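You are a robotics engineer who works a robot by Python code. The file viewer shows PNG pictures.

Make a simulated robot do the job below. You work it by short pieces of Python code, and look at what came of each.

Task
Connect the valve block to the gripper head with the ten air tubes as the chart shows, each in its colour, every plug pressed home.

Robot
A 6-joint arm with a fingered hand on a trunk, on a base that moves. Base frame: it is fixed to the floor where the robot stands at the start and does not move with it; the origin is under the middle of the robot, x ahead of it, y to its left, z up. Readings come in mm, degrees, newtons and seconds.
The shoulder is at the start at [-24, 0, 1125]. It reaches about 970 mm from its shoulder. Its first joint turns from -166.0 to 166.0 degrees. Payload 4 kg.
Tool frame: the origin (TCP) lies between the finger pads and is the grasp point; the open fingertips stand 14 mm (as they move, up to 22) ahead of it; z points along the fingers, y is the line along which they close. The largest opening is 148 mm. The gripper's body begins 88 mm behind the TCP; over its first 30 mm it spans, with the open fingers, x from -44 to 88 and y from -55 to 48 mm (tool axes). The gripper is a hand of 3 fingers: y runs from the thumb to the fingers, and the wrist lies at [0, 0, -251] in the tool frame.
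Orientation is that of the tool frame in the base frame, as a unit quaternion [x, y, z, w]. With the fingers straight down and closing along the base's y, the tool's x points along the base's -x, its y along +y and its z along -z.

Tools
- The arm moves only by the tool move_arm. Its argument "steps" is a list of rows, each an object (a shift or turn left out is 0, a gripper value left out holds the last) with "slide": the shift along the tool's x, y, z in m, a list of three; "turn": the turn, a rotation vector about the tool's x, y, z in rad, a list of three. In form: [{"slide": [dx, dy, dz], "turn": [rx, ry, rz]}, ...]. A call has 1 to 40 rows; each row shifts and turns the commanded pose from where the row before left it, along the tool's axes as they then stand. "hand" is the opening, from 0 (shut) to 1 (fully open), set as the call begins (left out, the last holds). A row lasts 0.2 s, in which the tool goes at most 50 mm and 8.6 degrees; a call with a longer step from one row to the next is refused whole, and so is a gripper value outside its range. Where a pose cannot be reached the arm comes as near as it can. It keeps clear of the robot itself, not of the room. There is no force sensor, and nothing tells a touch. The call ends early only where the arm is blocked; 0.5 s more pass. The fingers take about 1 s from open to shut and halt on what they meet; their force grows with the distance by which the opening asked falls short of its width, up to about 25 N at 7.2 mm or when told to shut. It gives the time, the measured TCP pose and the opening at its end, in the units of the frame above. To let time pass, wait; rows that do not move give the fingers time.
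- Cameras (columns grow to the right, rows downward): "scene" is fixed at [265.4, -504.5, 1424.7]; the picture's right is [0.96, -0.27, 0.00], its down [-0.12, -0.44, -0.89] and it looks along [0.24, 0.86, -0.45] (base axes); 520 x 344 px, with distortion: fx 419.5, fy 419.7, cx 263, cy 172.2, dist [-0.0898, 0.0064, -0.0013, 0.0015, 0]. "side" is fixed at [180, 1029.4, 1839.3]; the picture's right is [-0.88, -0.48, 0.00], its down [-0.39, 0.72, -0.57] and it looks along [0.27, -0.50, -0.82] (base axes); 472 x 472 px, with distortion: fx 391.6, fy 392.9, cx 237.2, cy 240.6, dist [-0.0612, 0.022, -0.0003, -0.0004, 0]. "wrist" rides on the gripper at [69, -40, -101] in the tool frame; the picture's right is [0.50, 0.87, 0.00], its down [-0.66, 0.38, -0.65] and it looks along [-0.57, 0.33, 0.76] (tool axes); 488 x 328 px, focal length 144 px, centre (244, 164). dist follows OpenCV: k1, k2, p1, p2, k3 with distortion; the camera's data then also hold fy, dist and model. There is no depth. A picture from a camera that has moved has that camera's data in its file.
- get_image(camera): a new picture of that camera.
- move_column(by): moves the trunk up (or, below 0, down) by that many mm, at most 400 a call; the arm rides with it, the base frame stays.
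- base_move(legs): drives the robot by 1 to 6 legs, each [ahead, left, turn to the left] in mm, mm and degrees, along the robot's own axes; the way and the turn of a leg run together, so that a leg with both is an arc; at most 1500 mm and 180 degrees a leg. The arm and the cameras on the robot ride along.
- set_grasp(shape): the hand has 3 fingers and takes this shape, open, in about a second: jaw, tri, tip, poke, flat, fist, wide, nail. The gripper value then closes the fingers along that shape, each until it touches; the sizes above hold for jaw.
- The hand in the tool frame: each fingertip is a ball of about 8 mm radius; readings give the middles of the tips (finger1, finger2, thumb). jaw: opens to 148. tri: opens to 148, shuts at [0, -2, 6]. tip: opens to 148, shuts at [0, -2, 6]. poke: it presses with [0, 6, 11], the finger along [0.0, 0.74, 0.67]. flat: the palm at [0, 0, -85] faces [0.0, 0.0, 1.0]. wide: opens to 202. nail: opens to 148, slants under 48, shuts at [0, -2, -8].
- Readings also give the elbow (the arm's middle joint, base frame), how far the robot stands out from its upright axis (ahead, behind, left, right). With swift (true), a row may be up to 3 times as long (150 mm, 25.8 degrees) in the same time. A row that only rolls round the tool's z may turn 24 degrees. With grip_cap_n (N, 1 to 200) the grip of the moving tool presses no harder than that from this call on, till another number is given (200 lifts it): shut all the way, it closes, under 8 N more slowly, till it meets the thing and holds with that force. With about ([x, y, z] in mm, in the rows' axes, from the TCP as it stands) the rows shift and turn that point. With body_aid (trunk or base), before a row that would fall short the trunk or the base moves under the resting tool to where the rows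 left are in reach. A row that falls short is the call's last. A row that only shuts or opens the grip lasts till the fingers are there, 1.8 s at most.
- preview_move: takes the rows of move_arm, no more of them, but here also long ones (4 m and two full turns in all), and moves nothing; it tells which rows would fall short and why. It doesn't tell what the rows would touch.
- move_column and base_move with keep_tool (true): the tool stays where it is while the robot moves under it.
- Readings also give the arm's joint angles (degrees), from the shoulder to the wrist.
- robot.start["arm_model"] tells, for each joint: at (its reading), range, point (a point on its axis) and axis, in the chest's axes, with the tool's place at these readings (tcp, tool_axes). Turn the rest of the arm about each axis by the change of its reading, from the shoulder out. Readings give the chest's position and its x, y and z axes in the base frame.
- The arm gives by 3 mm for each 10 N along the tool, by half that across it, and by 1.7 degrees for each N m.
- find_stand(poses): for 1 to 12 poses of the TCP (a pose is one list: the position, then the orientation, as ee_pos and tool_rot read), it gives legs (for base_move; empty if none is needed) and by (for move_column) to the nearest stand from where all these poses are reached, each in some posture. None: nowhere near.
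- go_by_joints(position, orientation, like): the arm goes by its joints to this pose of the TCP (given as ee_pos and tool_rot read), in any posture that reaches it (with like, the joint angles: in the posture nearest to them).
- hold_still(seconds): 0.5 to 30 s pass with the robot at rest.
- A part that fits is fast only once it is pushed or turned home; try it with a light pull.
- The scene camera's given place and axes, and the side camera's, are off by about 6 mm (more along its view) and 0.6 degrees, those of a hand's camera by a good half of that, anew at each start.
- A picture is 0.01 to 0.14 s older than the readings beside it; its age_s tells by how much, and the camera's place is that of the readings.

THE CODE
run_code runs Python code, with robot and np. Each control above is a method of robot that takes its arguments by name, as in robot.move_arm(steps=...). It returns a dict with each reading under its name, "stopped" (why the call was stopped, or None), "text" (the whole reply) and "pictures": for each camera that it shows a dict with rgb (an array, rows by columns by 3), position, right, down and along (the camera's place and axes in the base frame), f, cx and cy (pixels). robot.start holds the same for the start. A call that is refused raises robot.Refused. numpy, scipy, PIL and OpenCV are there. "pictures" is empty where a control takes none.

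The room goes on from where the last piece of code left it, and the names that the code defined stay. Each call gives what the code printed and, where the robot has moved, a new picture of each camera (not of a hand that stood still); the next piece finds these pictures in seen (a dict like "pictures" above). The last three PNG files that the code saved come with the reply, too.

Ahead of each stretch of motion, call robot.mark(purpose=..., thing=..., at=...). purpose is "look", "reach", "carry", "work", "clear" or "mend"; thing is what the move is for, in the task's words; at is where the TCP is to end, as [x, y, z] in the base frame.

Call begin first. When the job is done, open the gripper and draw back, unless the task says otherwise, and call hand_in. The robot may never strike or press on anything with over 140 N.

Request:
begin()

```text
The code runs in /workdir/runs/start0.
time: 0.0
ee_pos: [344.7, -11.3, 1222.8]
tool_rot: [0.001, 1.0, 0.0, 0.001]
grip_width: 148.0
shape: jaw
fingertips: [[70.6, 41.1, 5.4], [-71.1, 40.7, 6.8], [-0.4, -82.1, 5.6]]
joint angles: [2.0, -9.8, 0.0, 103.1, 0.3, 79.1, -92.0]
elbow: [-0.1, 1.7, 1501.6]
trunk travel left (down, up): [-275.0, 42.0]
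robot x, y, heading: [1.8, -0.2, 0.0]
stands out: [428.0, 278.0, 364.0, 260.0]
chest position: [-53.8, 0.1, 1128.4]
chest axes: [[0.9912, 0.0, -0.1322], [0.0, 1.0, 0.0], [0.1322, 0.0, 0.9912]]
at 0 s; pictures: scene, wrist, side
```

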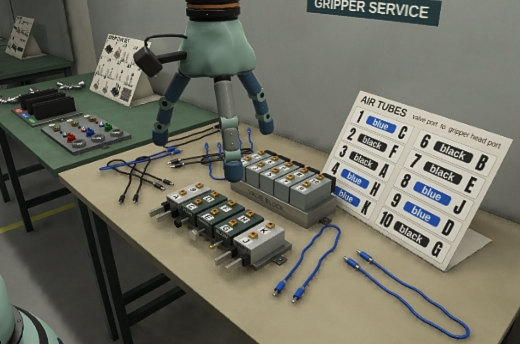

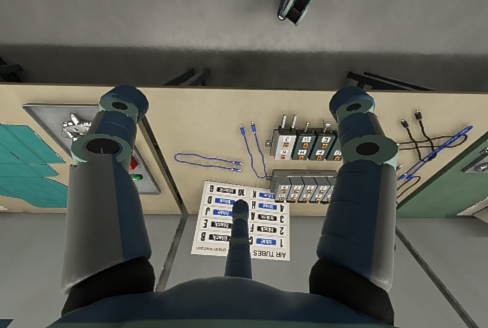

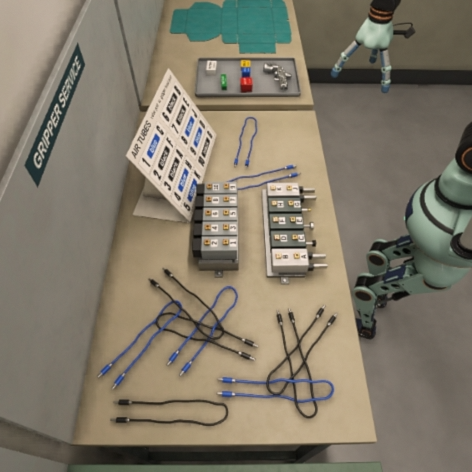

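```python
import cv2, json
from PIL import Image
S=robot.start
print({k:v for k,v in S.items() if k not in('pictures',)})
for k,p in S['pictures'].items():
    print(k,{a:b for a,b in p.items() if a!='rgb'})
def save(img,name,box=None,sc=3):
    if box is not None:
        img=img[box[1]:box[3],box[0]:box[2]]
    im=cv2.resize(img,None,fx=sc,fy=sc,interpolation=cv2.INTER_CUBIC)
    Image.fromarray(im).save(name)
save(S['pictures']['scene']['rgb'],'a.png',sc=3)
save(S['pictures']['side']['rgb'],'b.png',sc=3)
save(S['pictures']['wrist']['rgb'],'c.png',sc=3)
```

```text
{'stopped': None, 'text': 'time: 0.0\nee_pos: [344.7, -11.3, 1222.8]\ntool_rot: [0.001, 1.0, 0.0, 0.001]\ngrip_width: 148.0\nshape: jaw\nfingertips: [[70.6, 41.1, 5.4], [-71.1, 40.7, 6.8], [-0.4, -82.1, 5.6]]\njoint angles: [2.0, -9.8, 0.0, 103.1, 0.3, 79.1, -92.0]\nelbow: [-0.1, 1.7, 1501.6]\ntrunk travel left (down, up): [-275.0, 42.0]\nrobot x, y, heading: [1.8, -0.2, 0.0]\nstands out: [428.0, 278.0, 364.0, 260.0]\nchest position: [-53.8, 0.1, 1128.4]\nchest axes: [[0.9912, 0.0, -0.1322], [0.0, 1.0, 0.0], [0.1322, 0.0, 0.9912]]', 'time': 0.0, 'ee_pos': [344.7, -11.3, 1222.8], 'tool_rot': [0.001, 1.0, 0.0, 0.001], 'grip_width': 148.0, 'shape': 'jaw', 'fingertips': [[70.6, 41.1, 5.4], [-71.1, 40.7, 6.8], [-0.4, -82.1, 5.6]], 'joint angles': [2.0, -9.8, 0.0, 103.1, 0.3, 79.1, -92.0], 'elbow': [-0.1, 1.7, 1501.6], 'trunk travel left (down, up)': [-275.0, 42.0], 'robot x, y, heading': [1.8, -0.2, 0.0], 'stands out': [428.0, 278.0, 364.0, 260.0], 'chest position': [-53.8, 0.1, 1128.4], 'chest axes': [[0.9912, 0.0, -0.1322], [0.0, 1.0, 0.0], [0.1322, 0.0, 0.9912]], 'arm_model': {'at': [2.01, -9.84, 0.0, 103.11, 0.27, 79.11, -92.05], 'range': [[-164.0, 164.0], [-84.0, 118.0], [0.0, 0.0], [2.0, 147.0], [-164.0, 164.0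], [-115.0, 115.0], [-172.0, 172.0]], 'point': [[30.0, 0.0, -167.5], [30.0, 0.0, 0.0], [10.8, 0.7, 110.7], [3.5, 0.9, 375.4], [116.0, -3.0, 407.0], [350.5, -11.3, 393.6], [359.8, -11.3, 324.2]], 'axis': [[0.0, 0.0, -1.0], [0.0352, 0.9994, 0.0], [0.0, 0.0, 0.0], [0.0352, 0.9994, 0.0], [0.9978, -0.0351, -0.0571], [0.0354, 0.9994, 0.0047], [0.1326, -0.0001, -0.9912]], 'slides': [False, False, False, False, False, False, False], 'tcp': [383.7, -11.3, 145.2], 'tool_axes': [[-0.9912, 0.0, -0.1326], [0.0, 1.0, -0.0001], [0.1326, -0.0001, -0.9912]]}}
scene {'position': array([ 265.4, -504.5, 1424.7]), 'right': array([ 0.9638, -0.2665,  0.    ]), 'down': array([-0.1204, -0.4356, -0.892 ]), 'along': array([ 0.2377,  0.8598, -0.452 ]), 'f': 419.5, 'cx': 263.0, 'cy': 172.2, 'fy': 419.7, 'dist': array([-0.0898,  0.0064, -0.0013,  0.0015,  0.    ]), 'model': 'radial', 'age_s': 0.026}
wrist {'position': array([ 277. ,  -52.8, 1322.8]), 'right': array([-0.5009,  0.8655, -0.0009]), 'down': array([0.6541, 0.3792, 0.6546]), 'along': array([ 0.5668,  0.3273, -0.756 ]), 'f': 144.3, 'cx': 244.0, 'cy': 164.0, 'age_s': 0.03}
side {'position': array([ 180. , 1029.4, 1839.3]), 'right': array([-0.8782, -0.4783,  0.    ]), 'down': array([-0.3939,  0.7233, -0.5672]), 'along': array([ 0.2712, -0.4981, -0.8236]), 'f': 391.6, 'cx': 237.2, 'cy': 240.6, 'fy': 392.9, 'dist': array([-0.0612,  0.022 , -0.0003, -0.0004,  0.    ]), 'model': 'radial', 'age_s': 0.037}
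at 0 s; pictures: a.png, b.png, c.png
```

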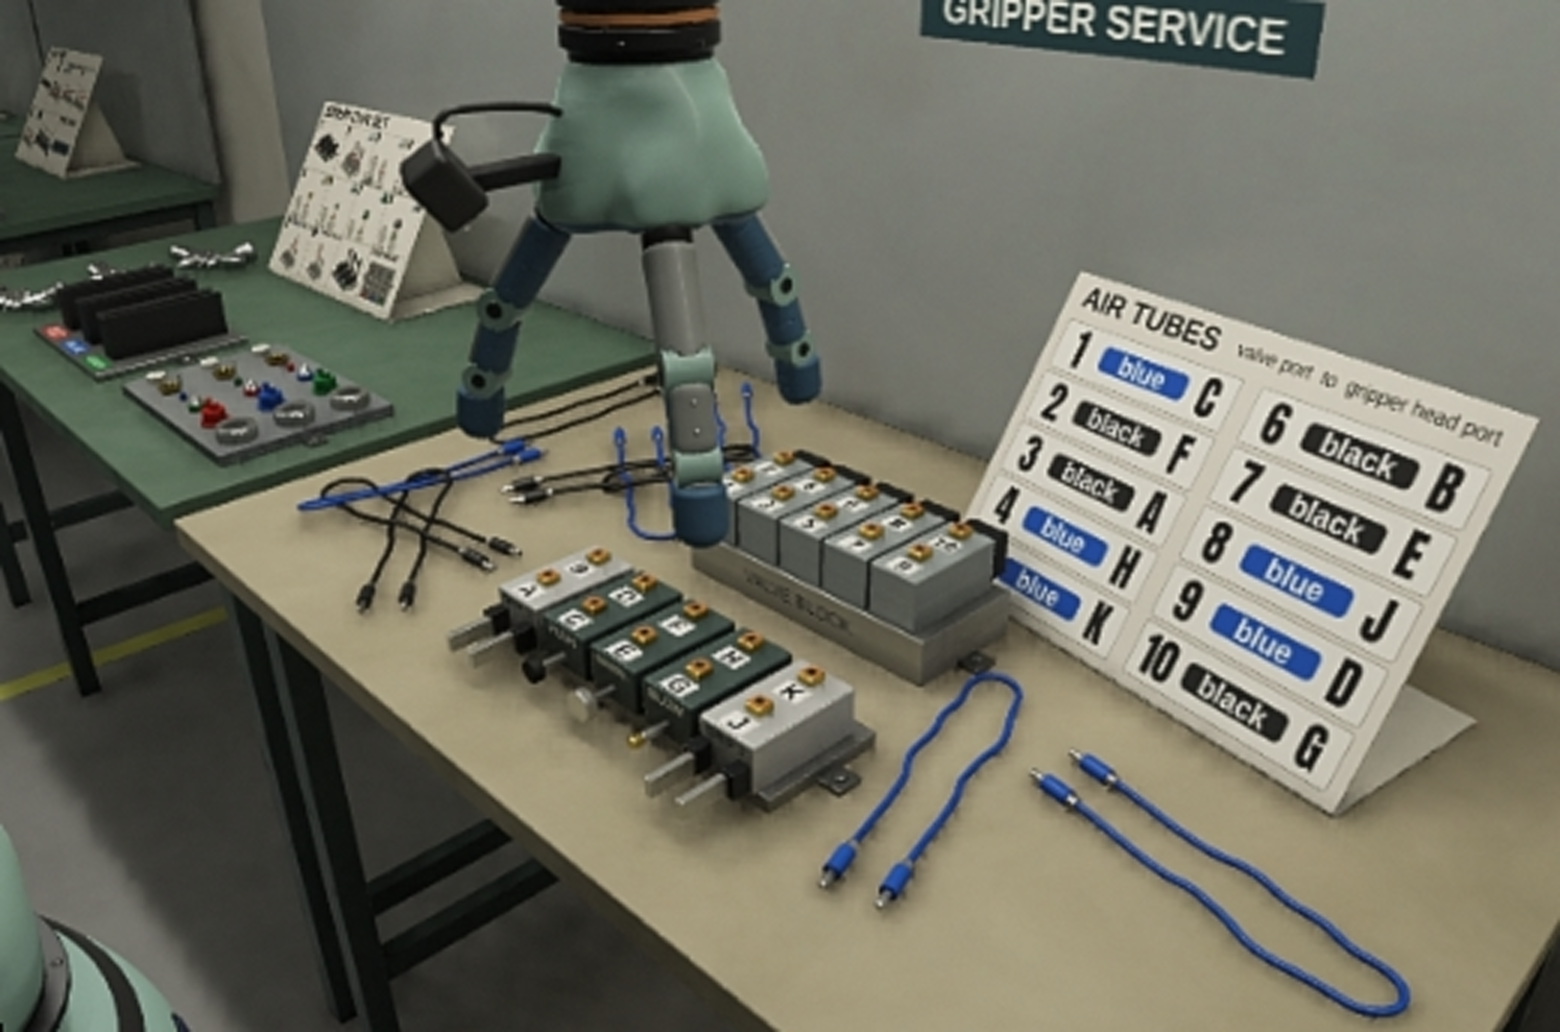

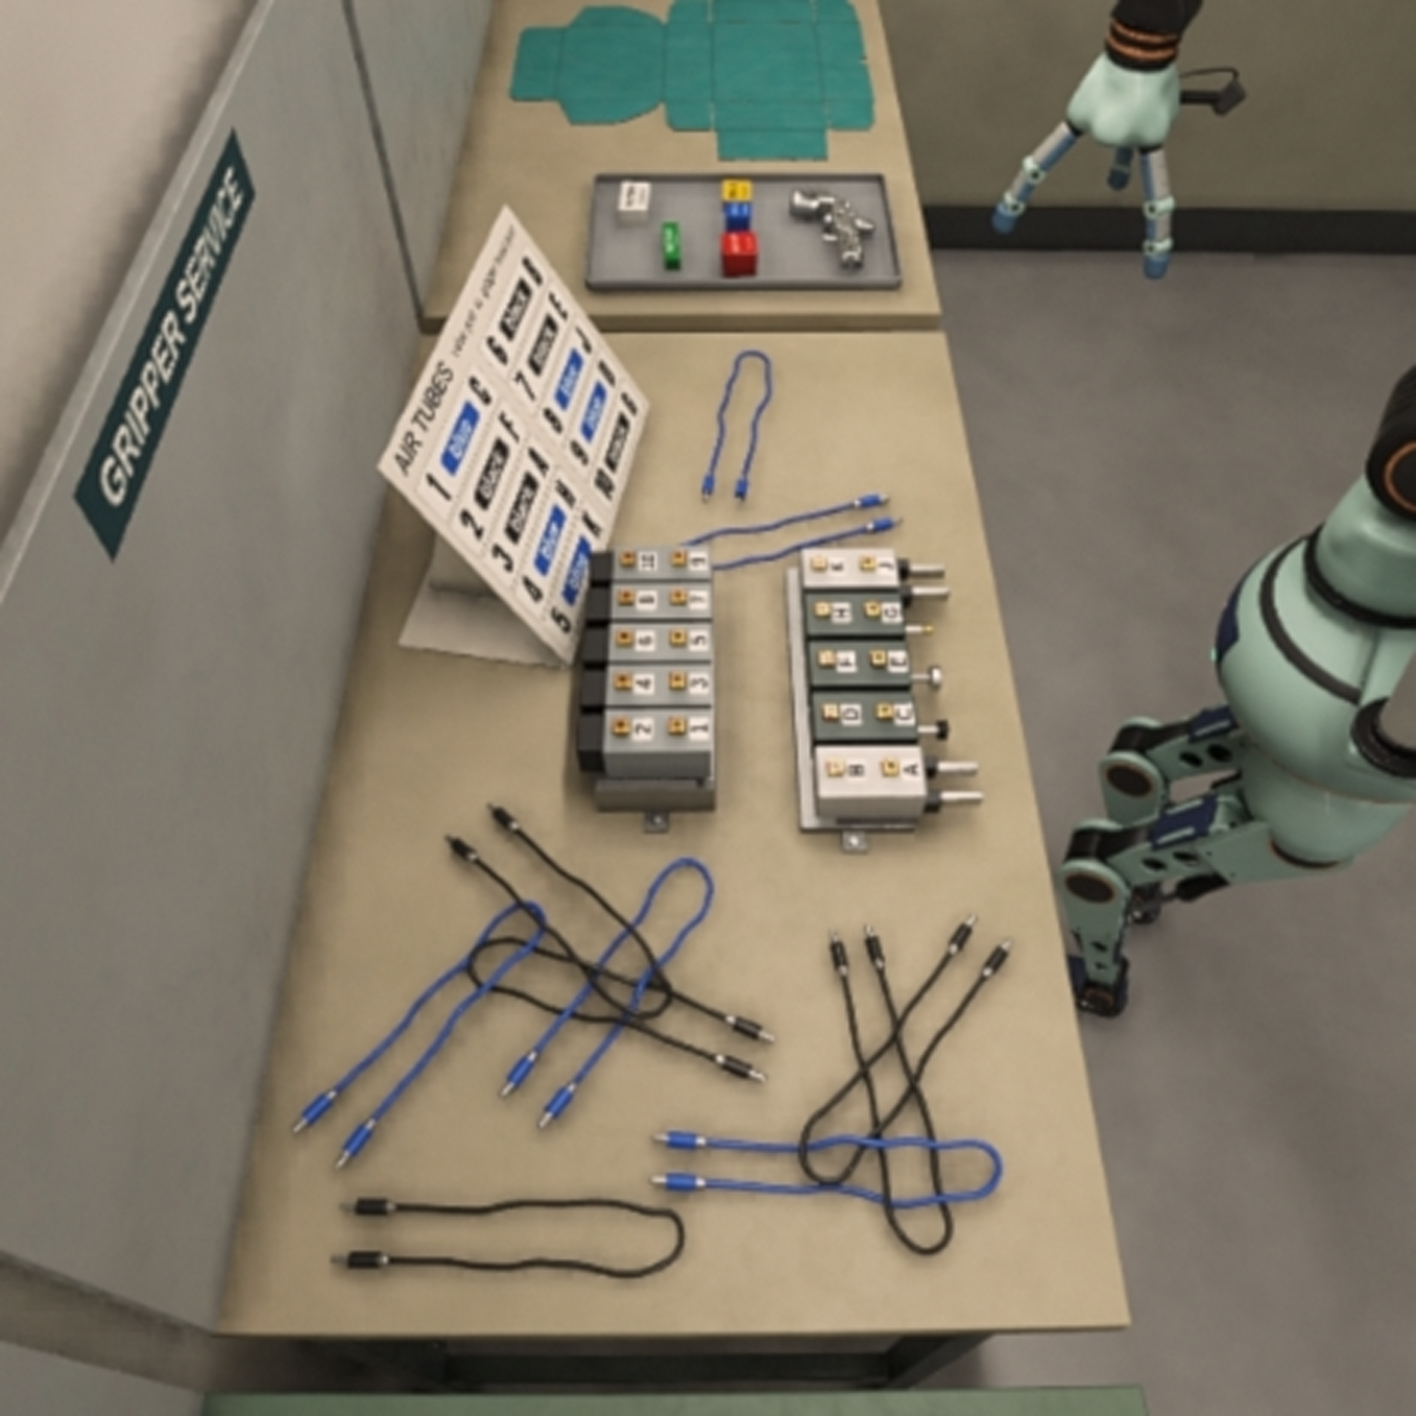

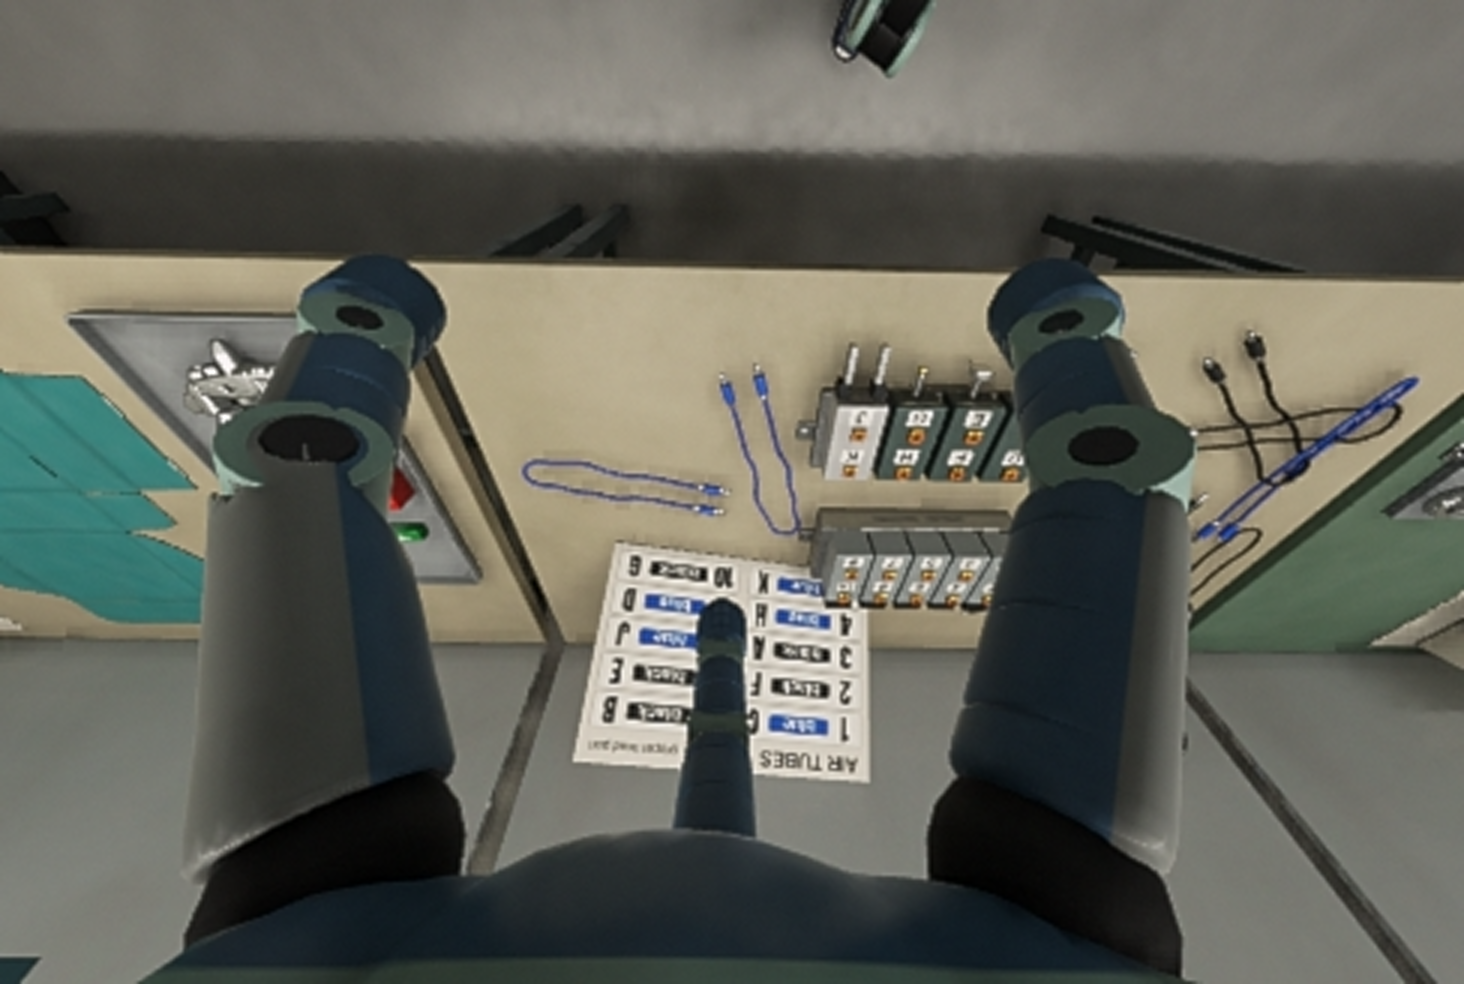

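```python
import time
from scipy.spatial.transform import Rotation as Rot
from scipy.optimize import least_squares
t0=time.time()
r=robot.get_image(camera='side'); print(time.time()-t0, r['text'])
a=r['pictures']['side']['rgb'].astype(float); b=S['pictures']['side']['rgb'].astype(float)
print(np.abs(a-b).mean(), (a-b).std())
def grid(img,name,box,sc=8,step=10,marks=None):
    x0,y0,x1,y1=box
    im=cv2.resize(np.ascontiguousarray(img[y0:y1,x0:x1]).astype(np.uint8),None,fx=sc,fy=sc,interpolation=cv2.INTER_CUBIC)
    for x in range((x0+step-1)//step*step,x1,step):
        X=int((x-x0+.5)*sc); cv2.line(im,(X,0),(X,8),(255,255,0),1); cv2.putText(im,str(x),(X-12,20),0,0.4,(255,255,0),1)
    for y in range((y0+step-1)//step*step,y1,step):
        Y=int((y-y0+.5)*sc); cv2.line(im,(0,Y),(8,Y),(255,255,0),1); cv2.putText(im,str(y),(10,Y+4),0,0.4,(255,255,0),1)
    if marks is not None:
        for m in marks:
            X=int(round((m[0]-x0+.5)*sc));Y=int(round((m[1]-y0+.5)*sc))
            col=m[2] if len(m)>2 else (255,0,0)
            cv2.drawMarker(im,(X,Y),col,cv2.MARKER_CROSS,9,1)
    if name: Image.fromarray(im).save(name)
    return im
grid(S['pictures']['scene']['rgb'],'a.png',(140,140,350,310),sc=7)
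grid(S['pictures']['side']['rgb'],'b.png',(180,155,340,290),sc=8)
grid(S['pictures']['wrist']['rgb'],'c.png',(225,105,345,215),sc=10)
```

```text
1.5757355690002441 taken
0.9424659460882888 1.2390445844322548
at 0 s; pictures: a.png, b.png, c.png
```

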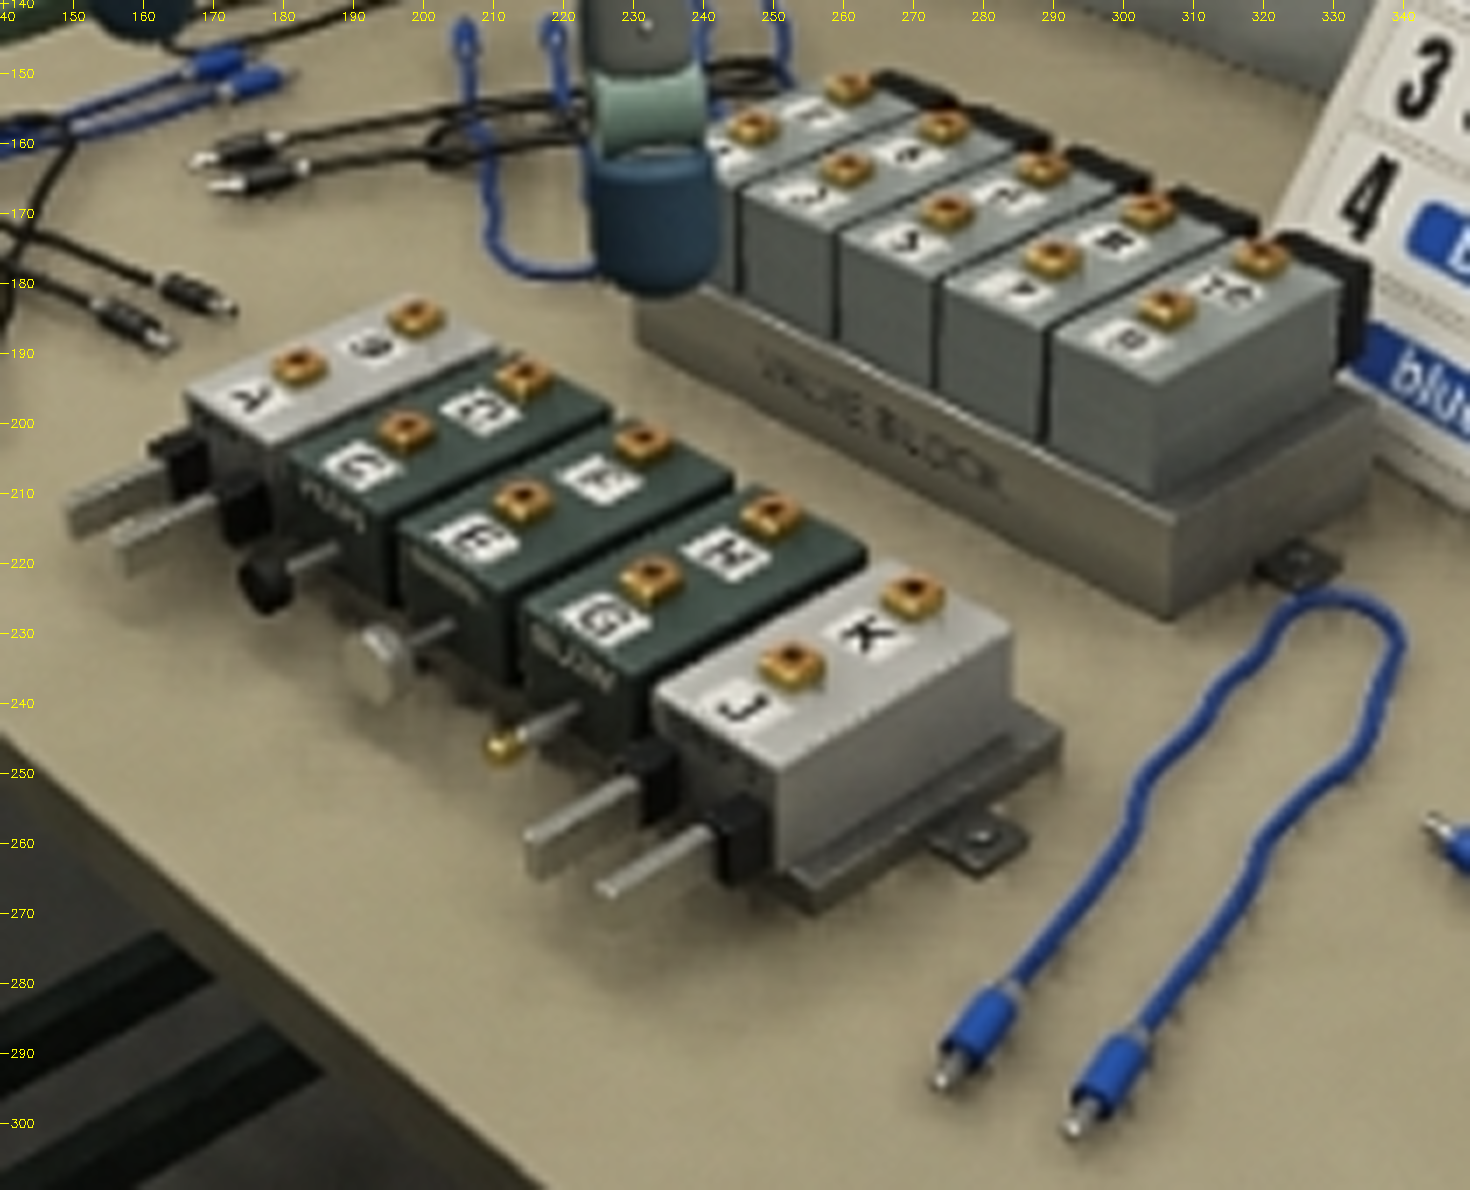

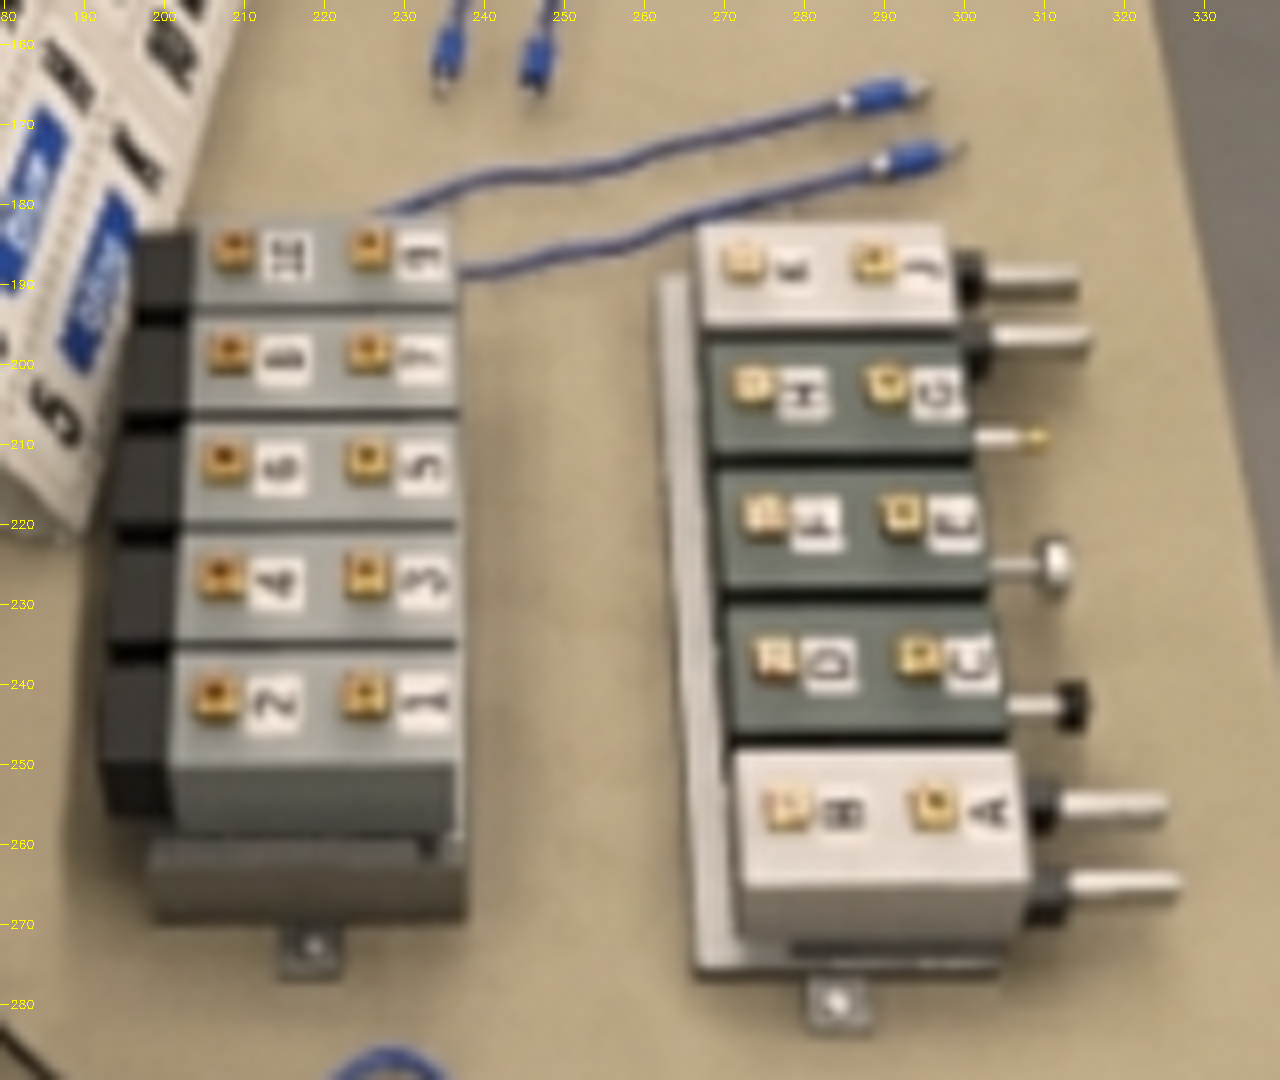

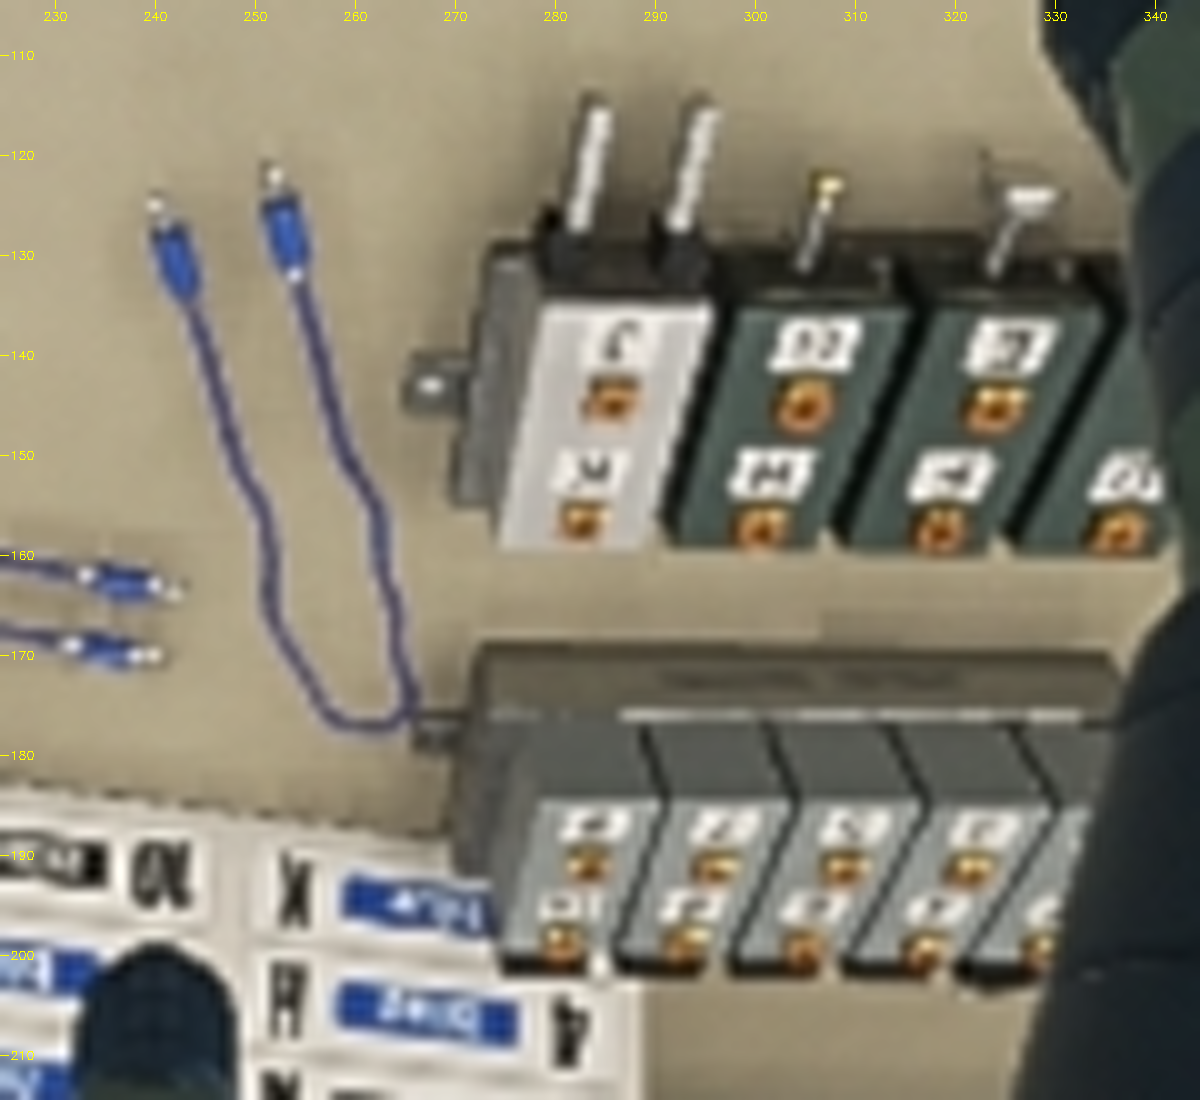

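```python
class Cam:
    def __init__(s,p):
        s.p=np.array(p['position'],float)
        R=np.array([p['right'],p['down'],p['along']],float)
        U,_,V=np.linalg.svd(R); s.R=U@V   # rows: right, down, along
        s.fx=p['f']; s.fy=p.get('fy',p['f']); s.cx=p['cx']; s.cy=p['cy']
        s.d=np.array(p.get('dist',np.zeros(5)),float); s.rgb=p.get('rgb')
    def copy(s):
        import copy; return copy.copy(s)
    def adj(s,d):
        c=s.copy(); c.p=s.p+s.R.T@np.array(d[:3]); c.R=Rot.from_rotvec(d[3:6]).as_matrix()@s.R; return c
    def proj(s,X):
        X=np.asarray(X,float); q=(X-s.p)@s.R.T
        x=q[...,0]/q[...,2]; y=q[...,1]/q[...,2]; k1,k2,p1,p2,k3=s.d; r2=x*x+y*y
        g=1+k1*r2+k2*r2*r2+k3*r2**3
        xd=x*g+2*p1*x*y+p2*(r2+2*x*x); yd=y*g+p1*(r2+2*y*y)+2*p2*x*y
        return np.stack([s.fx*xd+s.cx,s.fy*yd+s.cy],-1)
    def ray(s,uv):
        uv=np.asarray(uv,float)
        xd=(uv[...,0]-s.cx)/s.fx; yd=(uv[...,1]-s.cy)/s.fy; x=xd.copy();y=yd.copy();k1,k2,p1,p2,k3=s.d
        for i in range(12):
            r2=x*x+y*y; g=1+k1*r2+k2*r2*r2+k3*r2**3
            x,y=(xd-2*p1*x*y-p2*(r2+2*x*x))/g,(yd-p1*(r2+2*y*y)-2*p2*x*y)/g
        d=np.stack([x,y,np.ones_like(x)],-1)@s.R
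        return d/np.linalg.norm(d,axis=-1,keepdims=True)
    def onz(s,uv,z):
        d=s.ray(uv); t=(z-s.p[2])/d[...,2]; return s.p+d*t[...,None]
def tri(obs):
    A=np.zeros((3,3));b=np.zeros(3)
    for c,uv in obs:
        d=c.ray(uv); M=np.eye(3)-np.outer(d,d); A+=M;b+=M@c.p
    X=np.linalg.solve(A,b)
    return X,[np.round(c.proj(X)-uv,2) for c,uv in obs]
np.set_printoptions(precision=2,suppress=True,linewidth=160)
C0={k:Cam(p) for k,p in S['pictures'].items()}
def un(px,box,sc): return np.array([px[0]/sc+box[0]-.5,px[1]/sc+box[1]-.5])
sc_px={'1':(755,124),'2':(850,85),'3':(848,166),'4':(944,122),'5':(947,208),'6':(1043,165),'7':(1054,254),'8':(1150,207),'9':(1167,305),'10':(1262,253),
'A':(299,362),'B':(416,314),'C':(407,426),'D':(526,375),'E':(524,495),'F':(644,440),'G':(653,573),'H':(772,511),'J':(793,658),'K':(914,590)}
sd_px={'1':(365,694),'2':(215,693),'3':(366,574),'4':(220,574),'5':(367,459),'6':(225,459),'7':(368,350),'8':(230,350),'9':(369,247),'10':(234,247),
'A':(934,803),'B':(789,804),'C':(919,654),'D':(776,655),'E':(903,511),'F':(766,512),'G':(887,383),'H':(753,383),'J':(875,259),'K':(744,259)}
wr_px={'J':(613,404),'K':(582,525),'G':(805,407),'H':(761,529),'E':(996,411),'F':(940,531),'D':(1118,534),'9':(589,868),'10':(562,946),'7':(715,870),'8':(685,947),'5':(844,871),'6':(803,949),'3':(970,872),'4':(925,951)}
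OB={}
for k in sc_px:
    o={'scene':un(sc_px[k],(140,140),7),'side':un(sd_px[k],(180,155),8)}
    if k in wr_px:o['wrist']=un(wr_px[k],(225,105),10)
    OB[k]=o
    print(k,*tri([(C0[c],uv) for c,uv in o.items()]))
# table corners etc
print('tbl',tri([(C0['scene'],un((177,521),(0,0),3)),(C0['side'],un((1129,1323),(0,0),3))]))
print('screwV',tri([(C0['scene'],un((1298,558),(140,140),7)),(C0['wrist'],un((437,728),(225,105),10))]))
print('screwH',tri([(C0['scene'],un((982,836),(140,140),7)),(C0['wrist'],un((430,384),(225,105),10))]))
print('tip1',tri([(C0['scene'],un((940,1083),(140,140),7)),(C0['wrist'],un((273,168),(225,105),10)),(C0['side'],un((962,151),(180,155),8))]))
print('tip2',tri([(C0['scene'],un((1072,1130),(140,140),7)),(C0['wrist'],un((153,198),(225,105),10)),(C0['side'],un((927,90),(180,155),8))]))
print('rear1',tri([(C0['scene'],un((1015,988),(140,140),7)),(C0['wrist'],un((296,276),(225,105),10)),(C0['side'],un((878,163),(180,155),8))]))
print('rear2',tri([(C0['scene'],un((1142,1033),(140,140),7)),(C0['wrist'],un((190,303),(225,105),10)),(C0['side'],un((843,101),(180,155),8))]))
```

```text
1 [501.74 506.78 945.13] [array([ 0.34, -0.15]), array([0.29, 0.22])]
2 [547.04 531.71 945.75] [array([ 0.4, -0.2]), array([0.35, 0.29])]
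3 [527.61 461.92 945.76] [array([ 0.54, -0.6 ]), array([0.02, 0.02]), array([ 0.1 , -0.49])]
4 [573.32 487.13 947.07] [array([ 0.6 , -0.54]), array([-0.12, -0.17]), array([ 0.26, -0.57])]
5 [552.98 416.53 946.11] [array([ 0.58, -0.5 ]), array([ 0.01, -0.03]), array([ 0.18, -0.45])]
6 [598.93 441.07 946.5 ] [array([ 0.8 , -0.53]), array([-0.09, -0.22]), array([ 0.38, -0.62])]
7 [578.87 370.64 946.01] [array([ 0.64, -0.36]), array([-0.07, -0.18]), array([ 0.33, -0.47])]
8 [624.24 395.67 946.73] [array([ 0.55, -0.38]), array([-0.13, -0.26]), array([ 0.3, -0.5])]
9 [604.3  325.08 945.59] [array([ 0.59, -0.43]), array([-0.07, -0.18]), array([ 0.28, -0.48])]
10 [650.09 349.81 946.54] [array([ 0.76, -0.22]), array([-0.15, -0.42]), array([ 0.52, -0.52])]
A [315.15 429.83 908.68] [array([ 0.7 , -0.18]), array([0.58, 0.29])]
B [360.32 454.71 908.7 ] [array([ 0.53, -0.16]), array([0.44, 0.25])]
C [346.18 373.96 909.15] [array([ 0.53, -0.15]), array([0.4 , 0.22])]
D [391.78 400.21 909.85] [array([ 0.37, -0.78]), array([0.27, 0.3 ]), array([-0.33, -0.34])]
E [377.57 318.38 910.82] [array([ 0.52, -0.59]), array([0.36, 0.31]), array([-0.22, -0.19])]
F [422.98 343.21 910.51] [array([ 0.45, -0.61]), array([0.25, 0.26]), array([-0.16, -0.27])]
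G [409.2  262.85 909.42] [array([ 0.47, -0.35]), array([0.23, 0.19]), array([-0.04, -0.14])]
H [454.76 287.91 909.75] [array([ 0.7 , -0.38]), array([0.22, 0.15]), array([ 0.13, -0.25])]
J [440.44 205.92 909.32] [array([ 0.48, -0.22]), array([0.06, 0.03]), array([ 0.15, -0.23])]
K [486.16 231.06 909.43] [array([ 0.59, -0.18]), array([0.11, 0.03]), array([ 0.2, -0.2])]
tbl (array([-45.85, 766.14, 842.24]), [array([0.54, 0.03]), array([0.7 , 0.23])])
screwV (array([641.29, 287.07, 857.39]), [array([-0.23,  0.25]), array([-0.04,  0.17])])
screwH (array([490.41, 173.62, 855.34]), [array([ 0.14, -0.09]), array([ 0.04, -0.09])])
tip1 (array([448.91,  77.97, 850.94]), [array([0.47, 0.12]), array([0.18, 0.07]), array([0.21, 0.02])])
tip2 (array([478.26,  49.33, 850.78]), [array([0.84, 0.77]), array([0.77, 0.05]), array([ 0.15, -0.36])])
rear1 (array([478.23, 105.55, 854.6 ]), [array([-0.16,  0.21]), array([0.08, 0.04]), array([-0.09, -0.12])])
rear2 (array([507.03,  78.29, 854.26]), [array([-0.04,  0.27]), array([0.13, 0.06]), array([-0.03, -0.12])])
at 0 s; pictures: none, as the robot has not moved
```

```python
P0={k:tri([(C0[c],uv) for c,uv in o.items()])[0] for k,o in OB.items()}
VN=['1','2','3','4','5','6','7','8','9','10']; HN=list('ABCDEFGHJK')
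def fitgrid(P,names):
    def f(p):
        u=np.array([np.cos(p[3]),np.sin(p[3]),0]);v=np.array([-u[1],u[0],0])
        return np.concatenate([p[:3]+u*(i%2-.5)*p[4]-v*(i//2-2)*p[5]-P[n] for i,n in enumerate(names)])
    r=least_squares(f,[500,400,900,.5,52,52]); return r.x,np.abs(r.fun).max()
for n in (VN,HN):
    x,e=fitgrid(P0,n); print(x,np.degrees(x[3]),e)
TH=np.radians(29.3); U=np.array([np.cos(TH),np.sin(TH),0]);V=np.array([-U[1],U[0],0]);Z=np.array([0,0,1.])
def W(u,v,z): return U*u+V*v+Z*z
def T(X): X=np.asarray(X); return np.stack([X@U,X@V,X[...,2]],-1)
for k in P0: print(k,T(P0[k]))
def top(cam,name,z=850,ur=(280,1000),vr=(-480,760),sc=1.2,marks=(),step=100):
    us=np.arange(ur[1],ur[0],-1/sc); vs=np.arange(vr[1],vr[0],-1/sc)
    vv,uu=np.meshgrid(vs,us)
    X=uu[...,None]*U+vv[...,None]*V+Z*z
    px=cam.proj(X).astype(np.float32)
    px[((X-cam.p)@cam.R[2])<1]=-100
    im=cv2.remap(np.ascontiguousarray(cam.rgb),px[...,0],px[...,1],cv2.INTER_CUBIC)
    for u in range(int(np.ceil(ur[0]/step)*step),int(ur[1]),step):
        y=int((ur[1]-u)*sc); cv2.line(im,(0,y),(10,y),(255,255,0),1); cv2.putText(im,str(u),(12,y+4),0,0.45,(255,255,0),1)
    for v in range(int(np.ceil(vr[0]/step)*step),int(vr[1]),step):
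        x=int((vr[1]-v)*sc); cv2.line(im,(x,0),(x,10),(255,255,0),1); cv2.putText(im,str(v),(x-14,24),0,0.45,(255,255,0),1)
    for m in marks:
        cv2.drawMarker(im,(int(round((vr[1]-m[1])*sc)),int(round((ur[1]-m[0])*sc))),(255,0,0),cv2.MARKER_CROSS,9,1)
    if name: Image.fromarray(im).save(name)
    return im
top(C0['side'],'a.png'); top(C0['scene'],'b.png')
grid(S['pictures']['side']['rgb'],'c.png',(90,260,345,435),sc=6)
```

```text
[575.91 428.63 946.12   0.51  51.97  52.24] 29.34159015170288 0.987742357366983
[400.45 330.8  909.56   0.51  52.02  64.15] 29.298153992006345 1.2575506544824293
1 [685.56 196.4  945.13]
2 [737.27 195.98 945.75]
3 [686.17 144.62 945.76]
4 [738.37 144.24 947.07]
5 [686.08  92.62 946.11]
6 [738.16  91.54 946.5 ]
7 [686.2   39.93 946.01]
8 [738.01  39.55 946.73]
9 [686.07 -12.24 945.59]
10 [738.12 -13.08 946.54]
A [485.19 220.61 908.68]
B [536.75 220.21 908.7 ]
C [484.91 156.71 909.15]
D [537.51 157.28 909.85]
E [485.07  92.87 910.82]
F [536.82  92.3  910.51]
G [485.49  28.97 909.42]
H [537.48  28.53 909.75]
J [484.86 -35.97 909.32]
K [537.04 -36.42 909.43]
at 0 s; pictures: a.png, b.png, c.png
```

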